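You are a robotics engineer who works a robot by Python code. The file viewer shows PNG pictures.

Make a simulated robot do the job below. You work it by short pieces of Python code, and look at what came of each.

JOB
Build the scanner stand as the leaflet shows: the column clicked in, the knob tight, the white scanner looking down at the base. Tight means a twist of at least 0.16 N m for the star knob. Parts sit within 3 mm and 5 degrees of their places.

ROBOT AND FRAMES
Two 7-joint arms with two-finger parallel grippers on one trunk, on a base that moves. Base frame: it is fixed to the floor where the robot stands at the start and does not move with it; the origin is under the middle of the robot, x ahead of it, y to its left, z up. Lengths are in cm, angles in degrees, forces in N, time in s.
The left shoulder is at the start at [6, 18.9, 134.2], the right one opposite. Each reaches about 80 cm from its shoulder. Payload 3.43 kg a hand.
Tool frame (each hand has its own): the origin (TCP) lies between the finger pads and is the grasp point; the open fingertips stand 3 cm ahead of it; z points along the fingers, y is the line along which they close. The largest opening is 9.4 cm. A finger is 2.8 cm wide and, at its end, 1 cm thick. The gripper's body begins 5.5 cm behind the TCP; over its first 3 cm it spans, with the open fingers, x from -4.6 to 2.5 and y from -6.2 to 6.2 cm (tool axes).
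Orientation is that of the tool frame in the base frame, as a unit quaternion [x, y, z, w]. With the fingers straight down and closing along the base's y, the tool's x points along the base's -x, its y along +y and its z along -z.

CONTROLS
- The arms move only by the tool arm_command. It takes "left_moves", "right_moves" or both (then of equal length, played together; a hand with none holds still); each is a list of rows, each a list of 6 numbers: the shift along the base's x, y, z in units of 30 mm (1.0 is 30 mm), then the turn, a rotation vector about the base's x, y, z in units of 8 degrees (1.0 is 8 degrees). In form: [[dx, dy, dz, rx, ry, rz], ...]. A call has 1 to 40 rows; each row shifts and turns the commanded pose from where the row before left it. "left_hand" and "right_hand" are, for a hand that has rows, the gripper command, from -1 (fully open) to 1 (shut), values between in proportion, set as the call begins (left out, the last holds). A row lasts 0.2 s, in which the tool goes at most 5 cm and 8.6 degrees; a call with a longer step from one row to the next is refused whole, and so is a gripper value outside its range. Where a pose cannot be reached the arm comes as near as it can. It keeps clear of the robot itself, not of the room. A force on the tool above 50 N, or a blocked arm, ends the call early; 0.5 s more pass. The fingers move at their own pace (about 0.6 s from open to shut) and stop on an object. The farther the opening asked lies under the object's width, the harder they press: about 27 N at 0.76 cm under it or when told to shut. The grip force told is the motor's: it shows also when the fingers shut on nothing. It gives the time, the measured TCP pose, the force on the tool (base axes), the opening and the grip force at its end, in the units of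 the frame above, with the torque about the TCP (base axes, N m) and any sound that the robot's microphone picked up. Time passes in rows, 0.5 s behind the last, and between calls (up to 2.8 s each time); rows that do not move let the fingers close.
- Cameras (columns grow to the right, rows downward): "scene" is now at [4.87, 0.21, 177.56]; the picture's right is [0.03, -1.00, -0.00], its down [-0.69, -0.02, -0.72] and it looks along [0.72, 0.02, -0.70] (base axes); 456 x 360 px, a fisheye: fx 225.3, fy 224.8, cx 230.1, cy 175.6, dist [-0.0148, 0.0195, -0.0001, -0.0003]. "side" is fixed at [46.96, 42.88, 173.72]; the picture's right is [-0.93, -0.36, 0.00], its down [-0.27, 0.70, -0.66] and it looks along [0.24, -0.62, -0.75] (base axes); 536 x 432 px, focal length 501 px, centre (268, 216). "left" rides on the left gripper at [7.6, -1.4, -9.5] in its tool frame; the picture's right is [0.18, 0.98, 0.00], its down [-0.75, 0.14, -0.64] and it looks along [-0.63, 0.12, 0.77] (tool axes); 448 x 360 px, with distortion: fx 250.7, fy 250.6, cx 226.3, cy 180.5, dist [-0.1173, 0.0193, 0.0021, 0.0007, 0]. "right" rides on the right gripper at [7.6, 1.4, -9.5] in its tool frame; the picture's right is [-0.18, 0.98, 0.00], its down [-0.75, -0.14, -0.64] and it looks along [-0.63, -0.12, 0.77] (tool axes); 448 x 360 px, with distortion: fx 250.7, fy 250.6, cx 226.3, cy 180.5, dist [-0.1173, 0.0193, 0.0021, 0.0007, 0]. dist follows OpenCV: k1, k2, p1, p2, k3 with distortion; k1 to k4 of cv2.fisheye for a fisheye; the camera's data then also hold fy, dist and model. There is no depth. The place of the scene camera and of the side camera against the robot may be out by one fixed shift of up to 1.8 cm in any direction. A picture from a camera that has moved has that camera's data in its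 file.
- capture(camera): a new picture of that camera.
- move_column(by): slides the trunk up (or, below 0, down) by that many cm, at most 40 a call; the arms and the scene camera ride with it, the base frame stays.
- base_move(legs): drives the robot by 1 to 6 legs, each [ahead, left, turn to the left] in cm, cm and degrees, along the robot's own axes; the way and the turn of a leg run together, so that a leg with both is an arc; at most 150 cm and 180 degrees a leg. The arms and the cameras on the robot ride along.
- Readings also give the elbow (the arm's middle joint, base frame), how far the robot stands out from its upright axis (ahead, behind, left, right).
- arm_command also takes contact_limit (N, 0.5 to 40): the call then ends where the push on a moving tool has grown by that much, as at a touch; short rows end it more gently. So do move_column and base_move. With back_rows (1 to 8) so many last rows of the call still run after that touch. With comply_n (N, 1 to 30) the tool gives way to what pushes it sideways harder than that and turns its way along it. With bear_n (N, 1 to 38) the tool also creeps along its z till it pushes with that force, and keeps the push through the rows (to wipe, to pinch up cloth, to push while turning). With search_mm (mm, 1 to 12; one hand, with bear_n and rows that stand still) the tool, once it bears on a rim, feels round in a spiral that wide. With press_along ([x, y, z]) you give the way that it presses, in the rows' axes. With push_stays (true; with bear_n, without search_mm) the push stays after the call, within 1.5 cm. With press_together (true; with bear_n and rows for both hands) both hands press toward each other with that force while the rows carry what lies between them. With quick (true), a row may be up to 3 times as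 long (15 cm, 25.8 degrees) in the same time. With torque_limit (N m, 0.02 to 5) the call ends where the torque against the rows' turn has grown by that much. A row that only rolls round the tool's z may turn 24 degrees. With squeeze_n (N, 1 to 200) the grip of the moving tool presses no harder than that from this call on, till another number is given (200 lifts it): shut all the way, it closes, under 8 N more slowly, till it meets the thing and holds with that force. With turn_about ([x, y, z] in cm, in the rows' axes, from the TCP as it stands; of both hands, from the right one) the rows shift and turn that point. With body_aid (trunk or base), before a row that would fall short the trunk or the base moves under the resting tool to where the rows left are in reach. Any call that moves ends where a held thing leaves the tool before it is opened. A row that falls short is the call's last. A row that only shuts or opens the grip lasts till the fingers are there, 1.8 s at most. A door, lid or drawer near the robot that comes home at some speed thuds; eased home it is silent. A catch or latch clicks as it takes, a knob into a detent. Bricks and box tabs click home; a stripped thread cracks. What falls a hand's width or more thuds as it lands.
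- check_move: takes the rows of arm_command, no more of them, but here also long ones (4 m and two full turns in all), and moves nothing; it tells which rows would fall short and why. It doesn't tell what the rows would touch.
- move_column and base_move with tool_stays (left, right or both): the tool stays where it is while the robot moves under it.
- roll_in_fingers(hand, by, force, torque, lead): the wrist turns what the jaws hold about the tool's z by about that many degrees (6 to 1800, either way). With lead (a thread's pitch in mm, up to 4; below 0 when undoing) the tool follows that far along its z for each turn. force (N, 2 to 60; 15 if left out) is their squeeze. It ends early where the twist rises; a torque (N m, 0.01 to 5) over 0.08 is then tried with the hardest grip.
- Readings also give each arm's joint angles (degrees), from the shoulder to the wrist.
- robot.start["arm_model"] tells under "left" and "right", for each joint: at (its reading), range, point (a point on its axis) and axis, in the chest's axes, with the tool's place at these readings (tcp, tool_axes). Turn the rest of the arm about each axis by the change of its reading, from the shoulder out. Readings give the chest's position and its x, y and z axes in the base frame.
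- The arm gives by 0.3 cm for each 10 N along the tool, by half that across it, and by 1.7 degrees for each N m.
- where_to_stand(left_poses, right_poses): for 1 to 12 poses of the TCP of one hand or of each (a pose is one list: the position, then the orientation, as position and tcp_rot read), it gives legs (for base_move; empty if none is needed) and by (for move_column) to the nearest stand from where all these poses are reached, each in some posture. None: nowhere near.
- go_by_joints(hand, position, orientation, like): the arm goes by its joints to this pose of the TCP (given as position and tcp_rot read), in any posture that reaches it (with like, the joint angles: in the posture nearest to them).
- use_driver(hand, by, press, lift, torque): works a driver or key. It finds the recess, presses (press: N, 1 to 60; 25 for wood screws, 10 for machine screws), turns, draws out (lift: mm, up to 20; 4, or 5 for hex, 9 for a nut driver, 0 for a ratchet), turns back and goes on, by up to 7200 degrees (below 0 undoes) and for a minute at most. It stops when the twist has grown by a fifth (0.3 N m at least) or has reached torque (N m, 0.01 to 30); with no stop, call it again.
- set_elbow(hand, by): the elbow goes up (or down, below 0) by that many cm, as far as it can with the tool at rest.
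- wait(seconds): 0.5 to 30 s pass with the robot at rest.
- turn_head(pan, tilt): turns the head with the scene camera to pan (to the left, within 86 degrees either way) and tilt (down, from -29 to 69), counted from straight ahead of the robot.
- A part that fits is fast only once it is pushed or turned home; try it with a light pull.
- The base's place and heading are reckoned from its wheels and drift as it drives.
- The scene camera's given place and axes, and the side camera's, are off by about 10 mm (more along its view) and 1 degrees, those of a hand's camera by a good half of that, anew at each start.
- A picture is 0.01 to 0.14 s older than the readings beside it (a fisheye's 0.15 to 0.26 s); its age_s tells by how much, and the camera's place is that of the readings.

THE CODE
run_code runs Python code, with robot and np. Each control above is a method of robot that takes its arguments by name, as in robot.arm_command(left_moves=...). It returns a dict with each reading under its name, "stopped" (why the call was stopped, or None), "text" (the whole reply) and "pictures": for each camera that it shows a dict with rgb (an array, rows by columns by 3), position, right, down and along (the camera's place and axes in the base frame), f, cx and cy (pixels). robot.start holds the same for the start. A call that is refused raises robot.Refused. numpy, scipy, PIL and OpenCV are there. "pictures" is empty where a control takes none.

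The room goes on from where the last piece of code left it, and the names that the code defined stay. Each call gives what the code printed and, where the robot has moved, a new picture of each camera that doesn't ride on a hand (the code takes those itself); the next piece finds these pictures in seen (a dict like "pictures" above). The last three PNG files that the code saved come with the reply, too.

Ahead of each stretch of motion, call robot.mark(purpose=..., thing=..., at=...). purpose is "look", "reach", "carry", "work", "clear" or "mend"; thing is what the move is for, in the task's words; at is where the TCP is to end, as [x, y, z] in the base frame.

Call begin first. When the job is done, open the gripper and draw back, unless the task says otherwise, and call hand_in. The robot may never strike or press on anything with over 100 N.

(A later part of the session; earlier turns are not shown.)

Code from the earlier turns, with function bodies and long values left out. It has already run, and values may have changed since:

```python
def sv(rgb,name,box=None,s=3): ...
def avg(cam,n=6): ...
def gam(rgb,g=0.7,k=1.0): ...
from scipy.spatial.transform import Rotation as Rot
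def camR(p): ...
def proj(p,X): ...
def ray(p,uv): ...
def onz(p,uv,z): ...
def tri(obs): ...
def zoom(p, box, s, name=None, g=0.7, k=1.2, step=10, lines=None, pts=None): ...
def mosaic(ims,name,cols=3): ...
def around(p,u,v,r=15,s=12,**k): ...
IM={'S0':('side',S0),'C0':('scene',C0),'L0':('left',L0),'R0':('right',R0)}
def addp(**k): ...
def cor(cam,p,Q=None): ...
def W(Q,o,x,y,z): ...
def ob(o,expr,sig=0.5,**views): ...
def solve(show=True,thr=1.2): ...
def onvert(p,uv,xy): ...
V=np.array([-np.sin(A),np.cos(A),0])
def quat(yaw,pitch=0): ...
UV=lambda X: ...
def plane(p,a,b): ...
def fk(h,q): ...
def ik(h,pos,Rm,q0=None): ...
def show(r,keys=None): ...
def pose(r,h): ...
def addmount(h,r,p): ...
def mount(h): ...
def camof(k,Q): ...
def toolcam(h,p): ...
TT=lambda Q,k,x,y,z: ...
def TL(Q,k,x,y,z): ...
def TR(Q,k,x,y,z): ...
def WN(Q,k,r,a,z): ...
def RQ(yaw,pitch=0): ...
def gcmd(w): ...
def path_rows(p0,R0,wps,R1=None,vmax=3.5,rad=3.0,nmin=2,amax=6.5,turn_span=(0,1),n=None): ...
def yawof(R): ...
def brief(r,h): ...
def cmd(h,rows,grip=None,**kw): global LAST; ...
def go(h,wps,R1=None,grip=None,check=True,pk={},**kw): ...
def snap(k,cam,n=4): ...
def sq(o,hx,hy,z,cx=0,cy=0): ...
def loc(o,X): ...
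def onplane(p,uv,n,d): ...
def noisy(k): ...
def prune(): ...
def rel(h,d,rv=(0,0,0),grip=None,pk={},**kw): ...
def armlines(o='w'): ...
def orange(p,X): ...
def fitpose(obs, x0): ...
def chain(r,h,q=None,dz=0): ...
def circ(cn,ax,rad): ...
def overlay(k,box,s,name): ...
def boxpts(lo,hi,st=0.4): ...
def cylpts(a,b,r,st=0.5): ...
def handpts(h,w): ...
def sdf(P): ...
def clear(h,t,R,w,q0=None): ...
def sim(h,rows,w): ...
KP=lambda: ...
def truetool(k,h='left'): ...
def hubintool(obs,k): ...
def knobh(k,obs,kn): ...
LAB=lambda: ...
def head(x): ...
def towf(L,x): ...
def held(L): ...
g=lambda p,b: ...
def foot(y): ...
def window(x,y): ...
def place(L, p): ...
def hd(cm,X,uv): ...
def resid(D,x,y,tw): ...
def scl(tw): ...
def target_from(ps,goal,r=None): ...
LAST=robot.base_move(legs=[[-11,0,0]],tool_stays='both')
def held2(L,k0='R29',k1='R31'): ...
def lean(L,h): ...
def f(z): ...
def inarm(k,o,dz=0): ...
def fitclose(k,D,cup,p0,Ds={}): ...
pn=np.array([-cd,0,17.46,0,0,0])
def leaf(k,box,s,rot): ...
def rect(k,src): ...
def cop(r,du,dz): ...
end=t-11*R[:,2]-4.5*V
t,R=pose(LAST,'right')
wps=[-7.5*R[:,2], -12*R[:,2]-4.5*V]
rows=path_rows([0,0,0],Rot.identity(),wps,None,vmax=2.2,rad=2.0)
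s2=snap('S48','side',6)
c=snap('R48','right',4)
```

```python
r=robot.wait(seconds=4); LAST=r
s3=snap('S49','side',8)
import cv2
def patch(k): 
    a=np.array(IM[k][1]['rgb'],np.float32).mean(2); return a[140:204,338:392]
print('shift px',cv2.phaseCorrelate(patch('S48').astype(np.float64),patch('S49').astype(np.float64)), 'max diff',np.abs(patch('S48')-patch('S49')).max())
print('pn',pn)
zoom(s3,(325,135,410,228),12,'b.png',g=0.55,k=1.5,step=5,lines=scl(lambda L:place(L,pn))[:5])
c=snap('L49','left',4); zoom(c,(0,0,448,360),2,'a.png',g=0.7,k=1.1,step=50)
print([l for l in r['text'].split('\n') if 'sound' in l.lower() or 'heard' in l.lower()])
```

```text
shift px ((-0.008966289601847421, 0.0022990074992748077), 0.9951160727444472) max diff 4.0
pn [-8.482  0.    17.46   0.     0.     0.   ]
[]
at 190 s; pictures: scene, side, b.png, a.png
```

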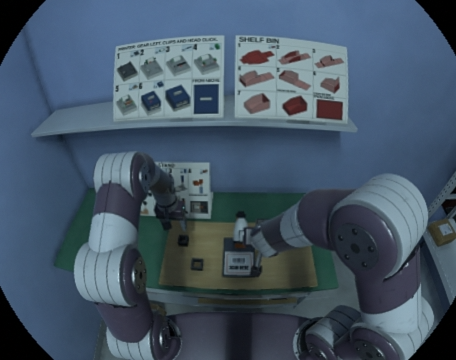

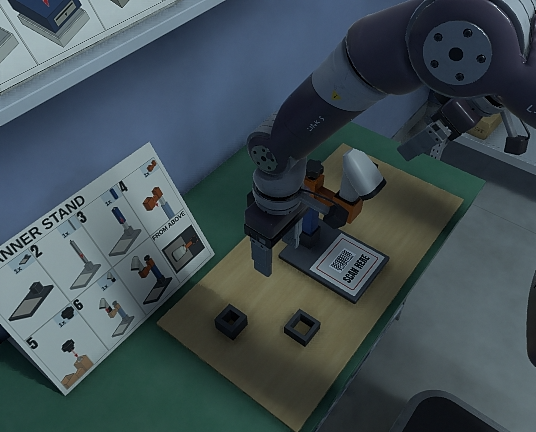

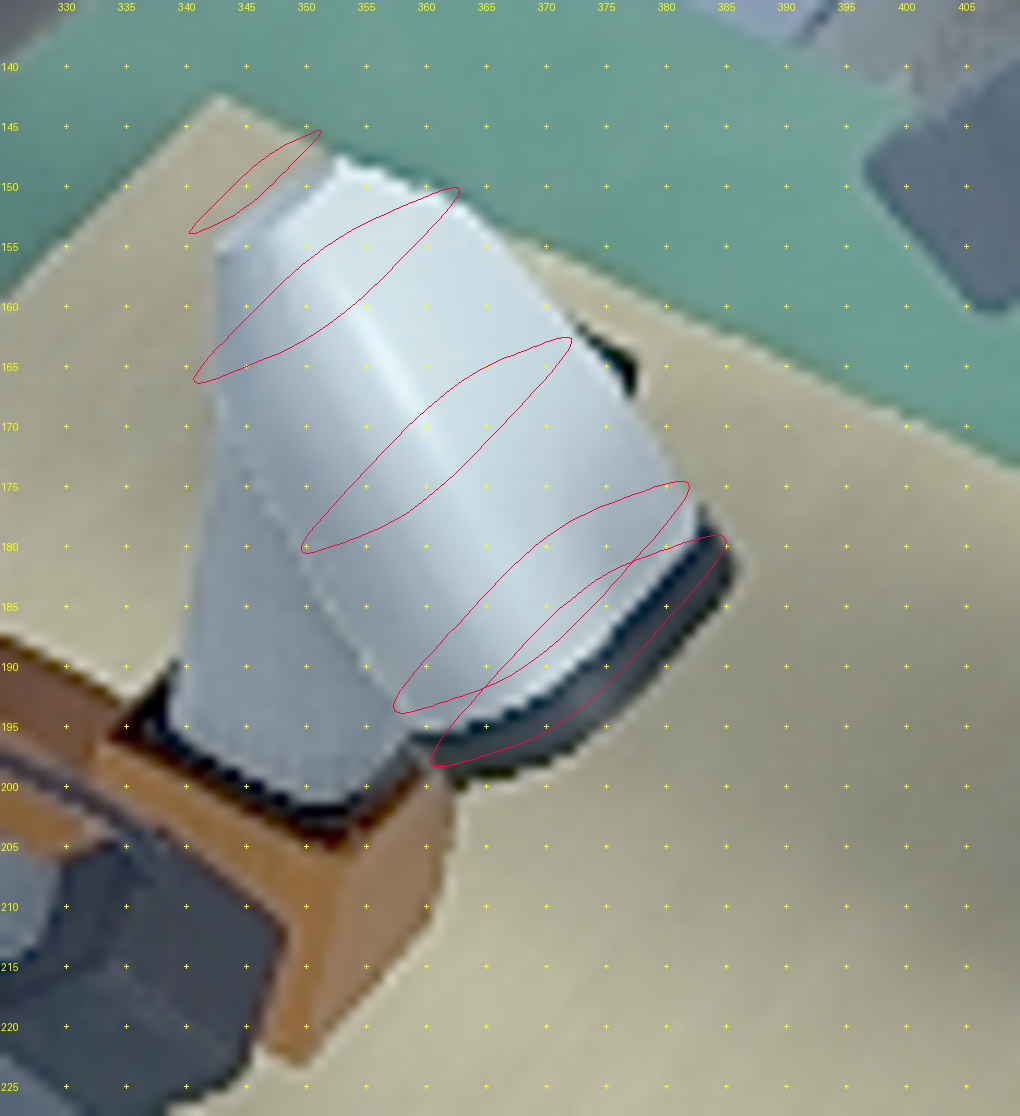

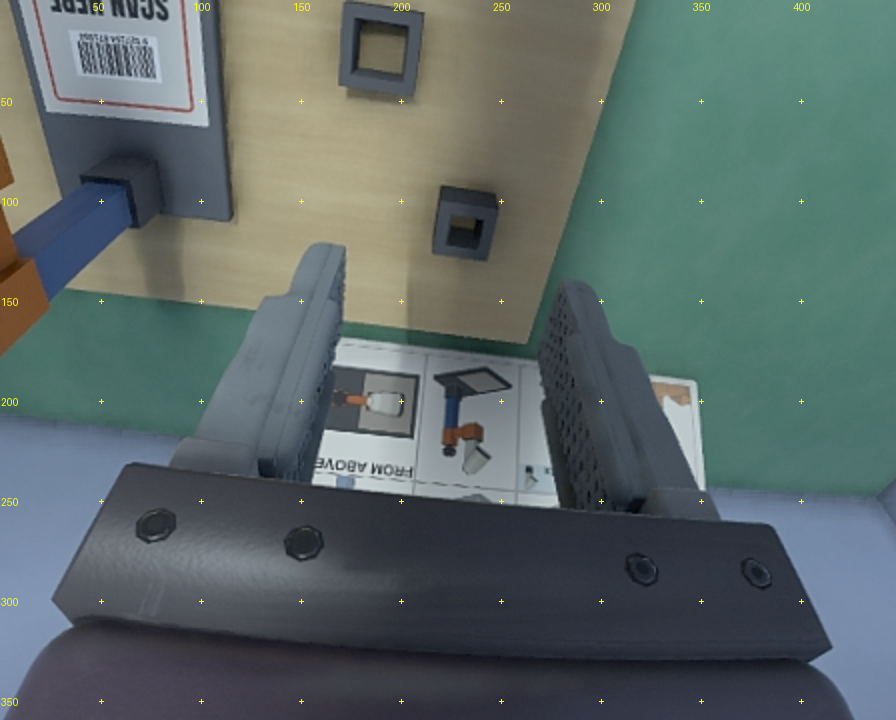

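Request:
hand_in()

```text
Handed in.
```

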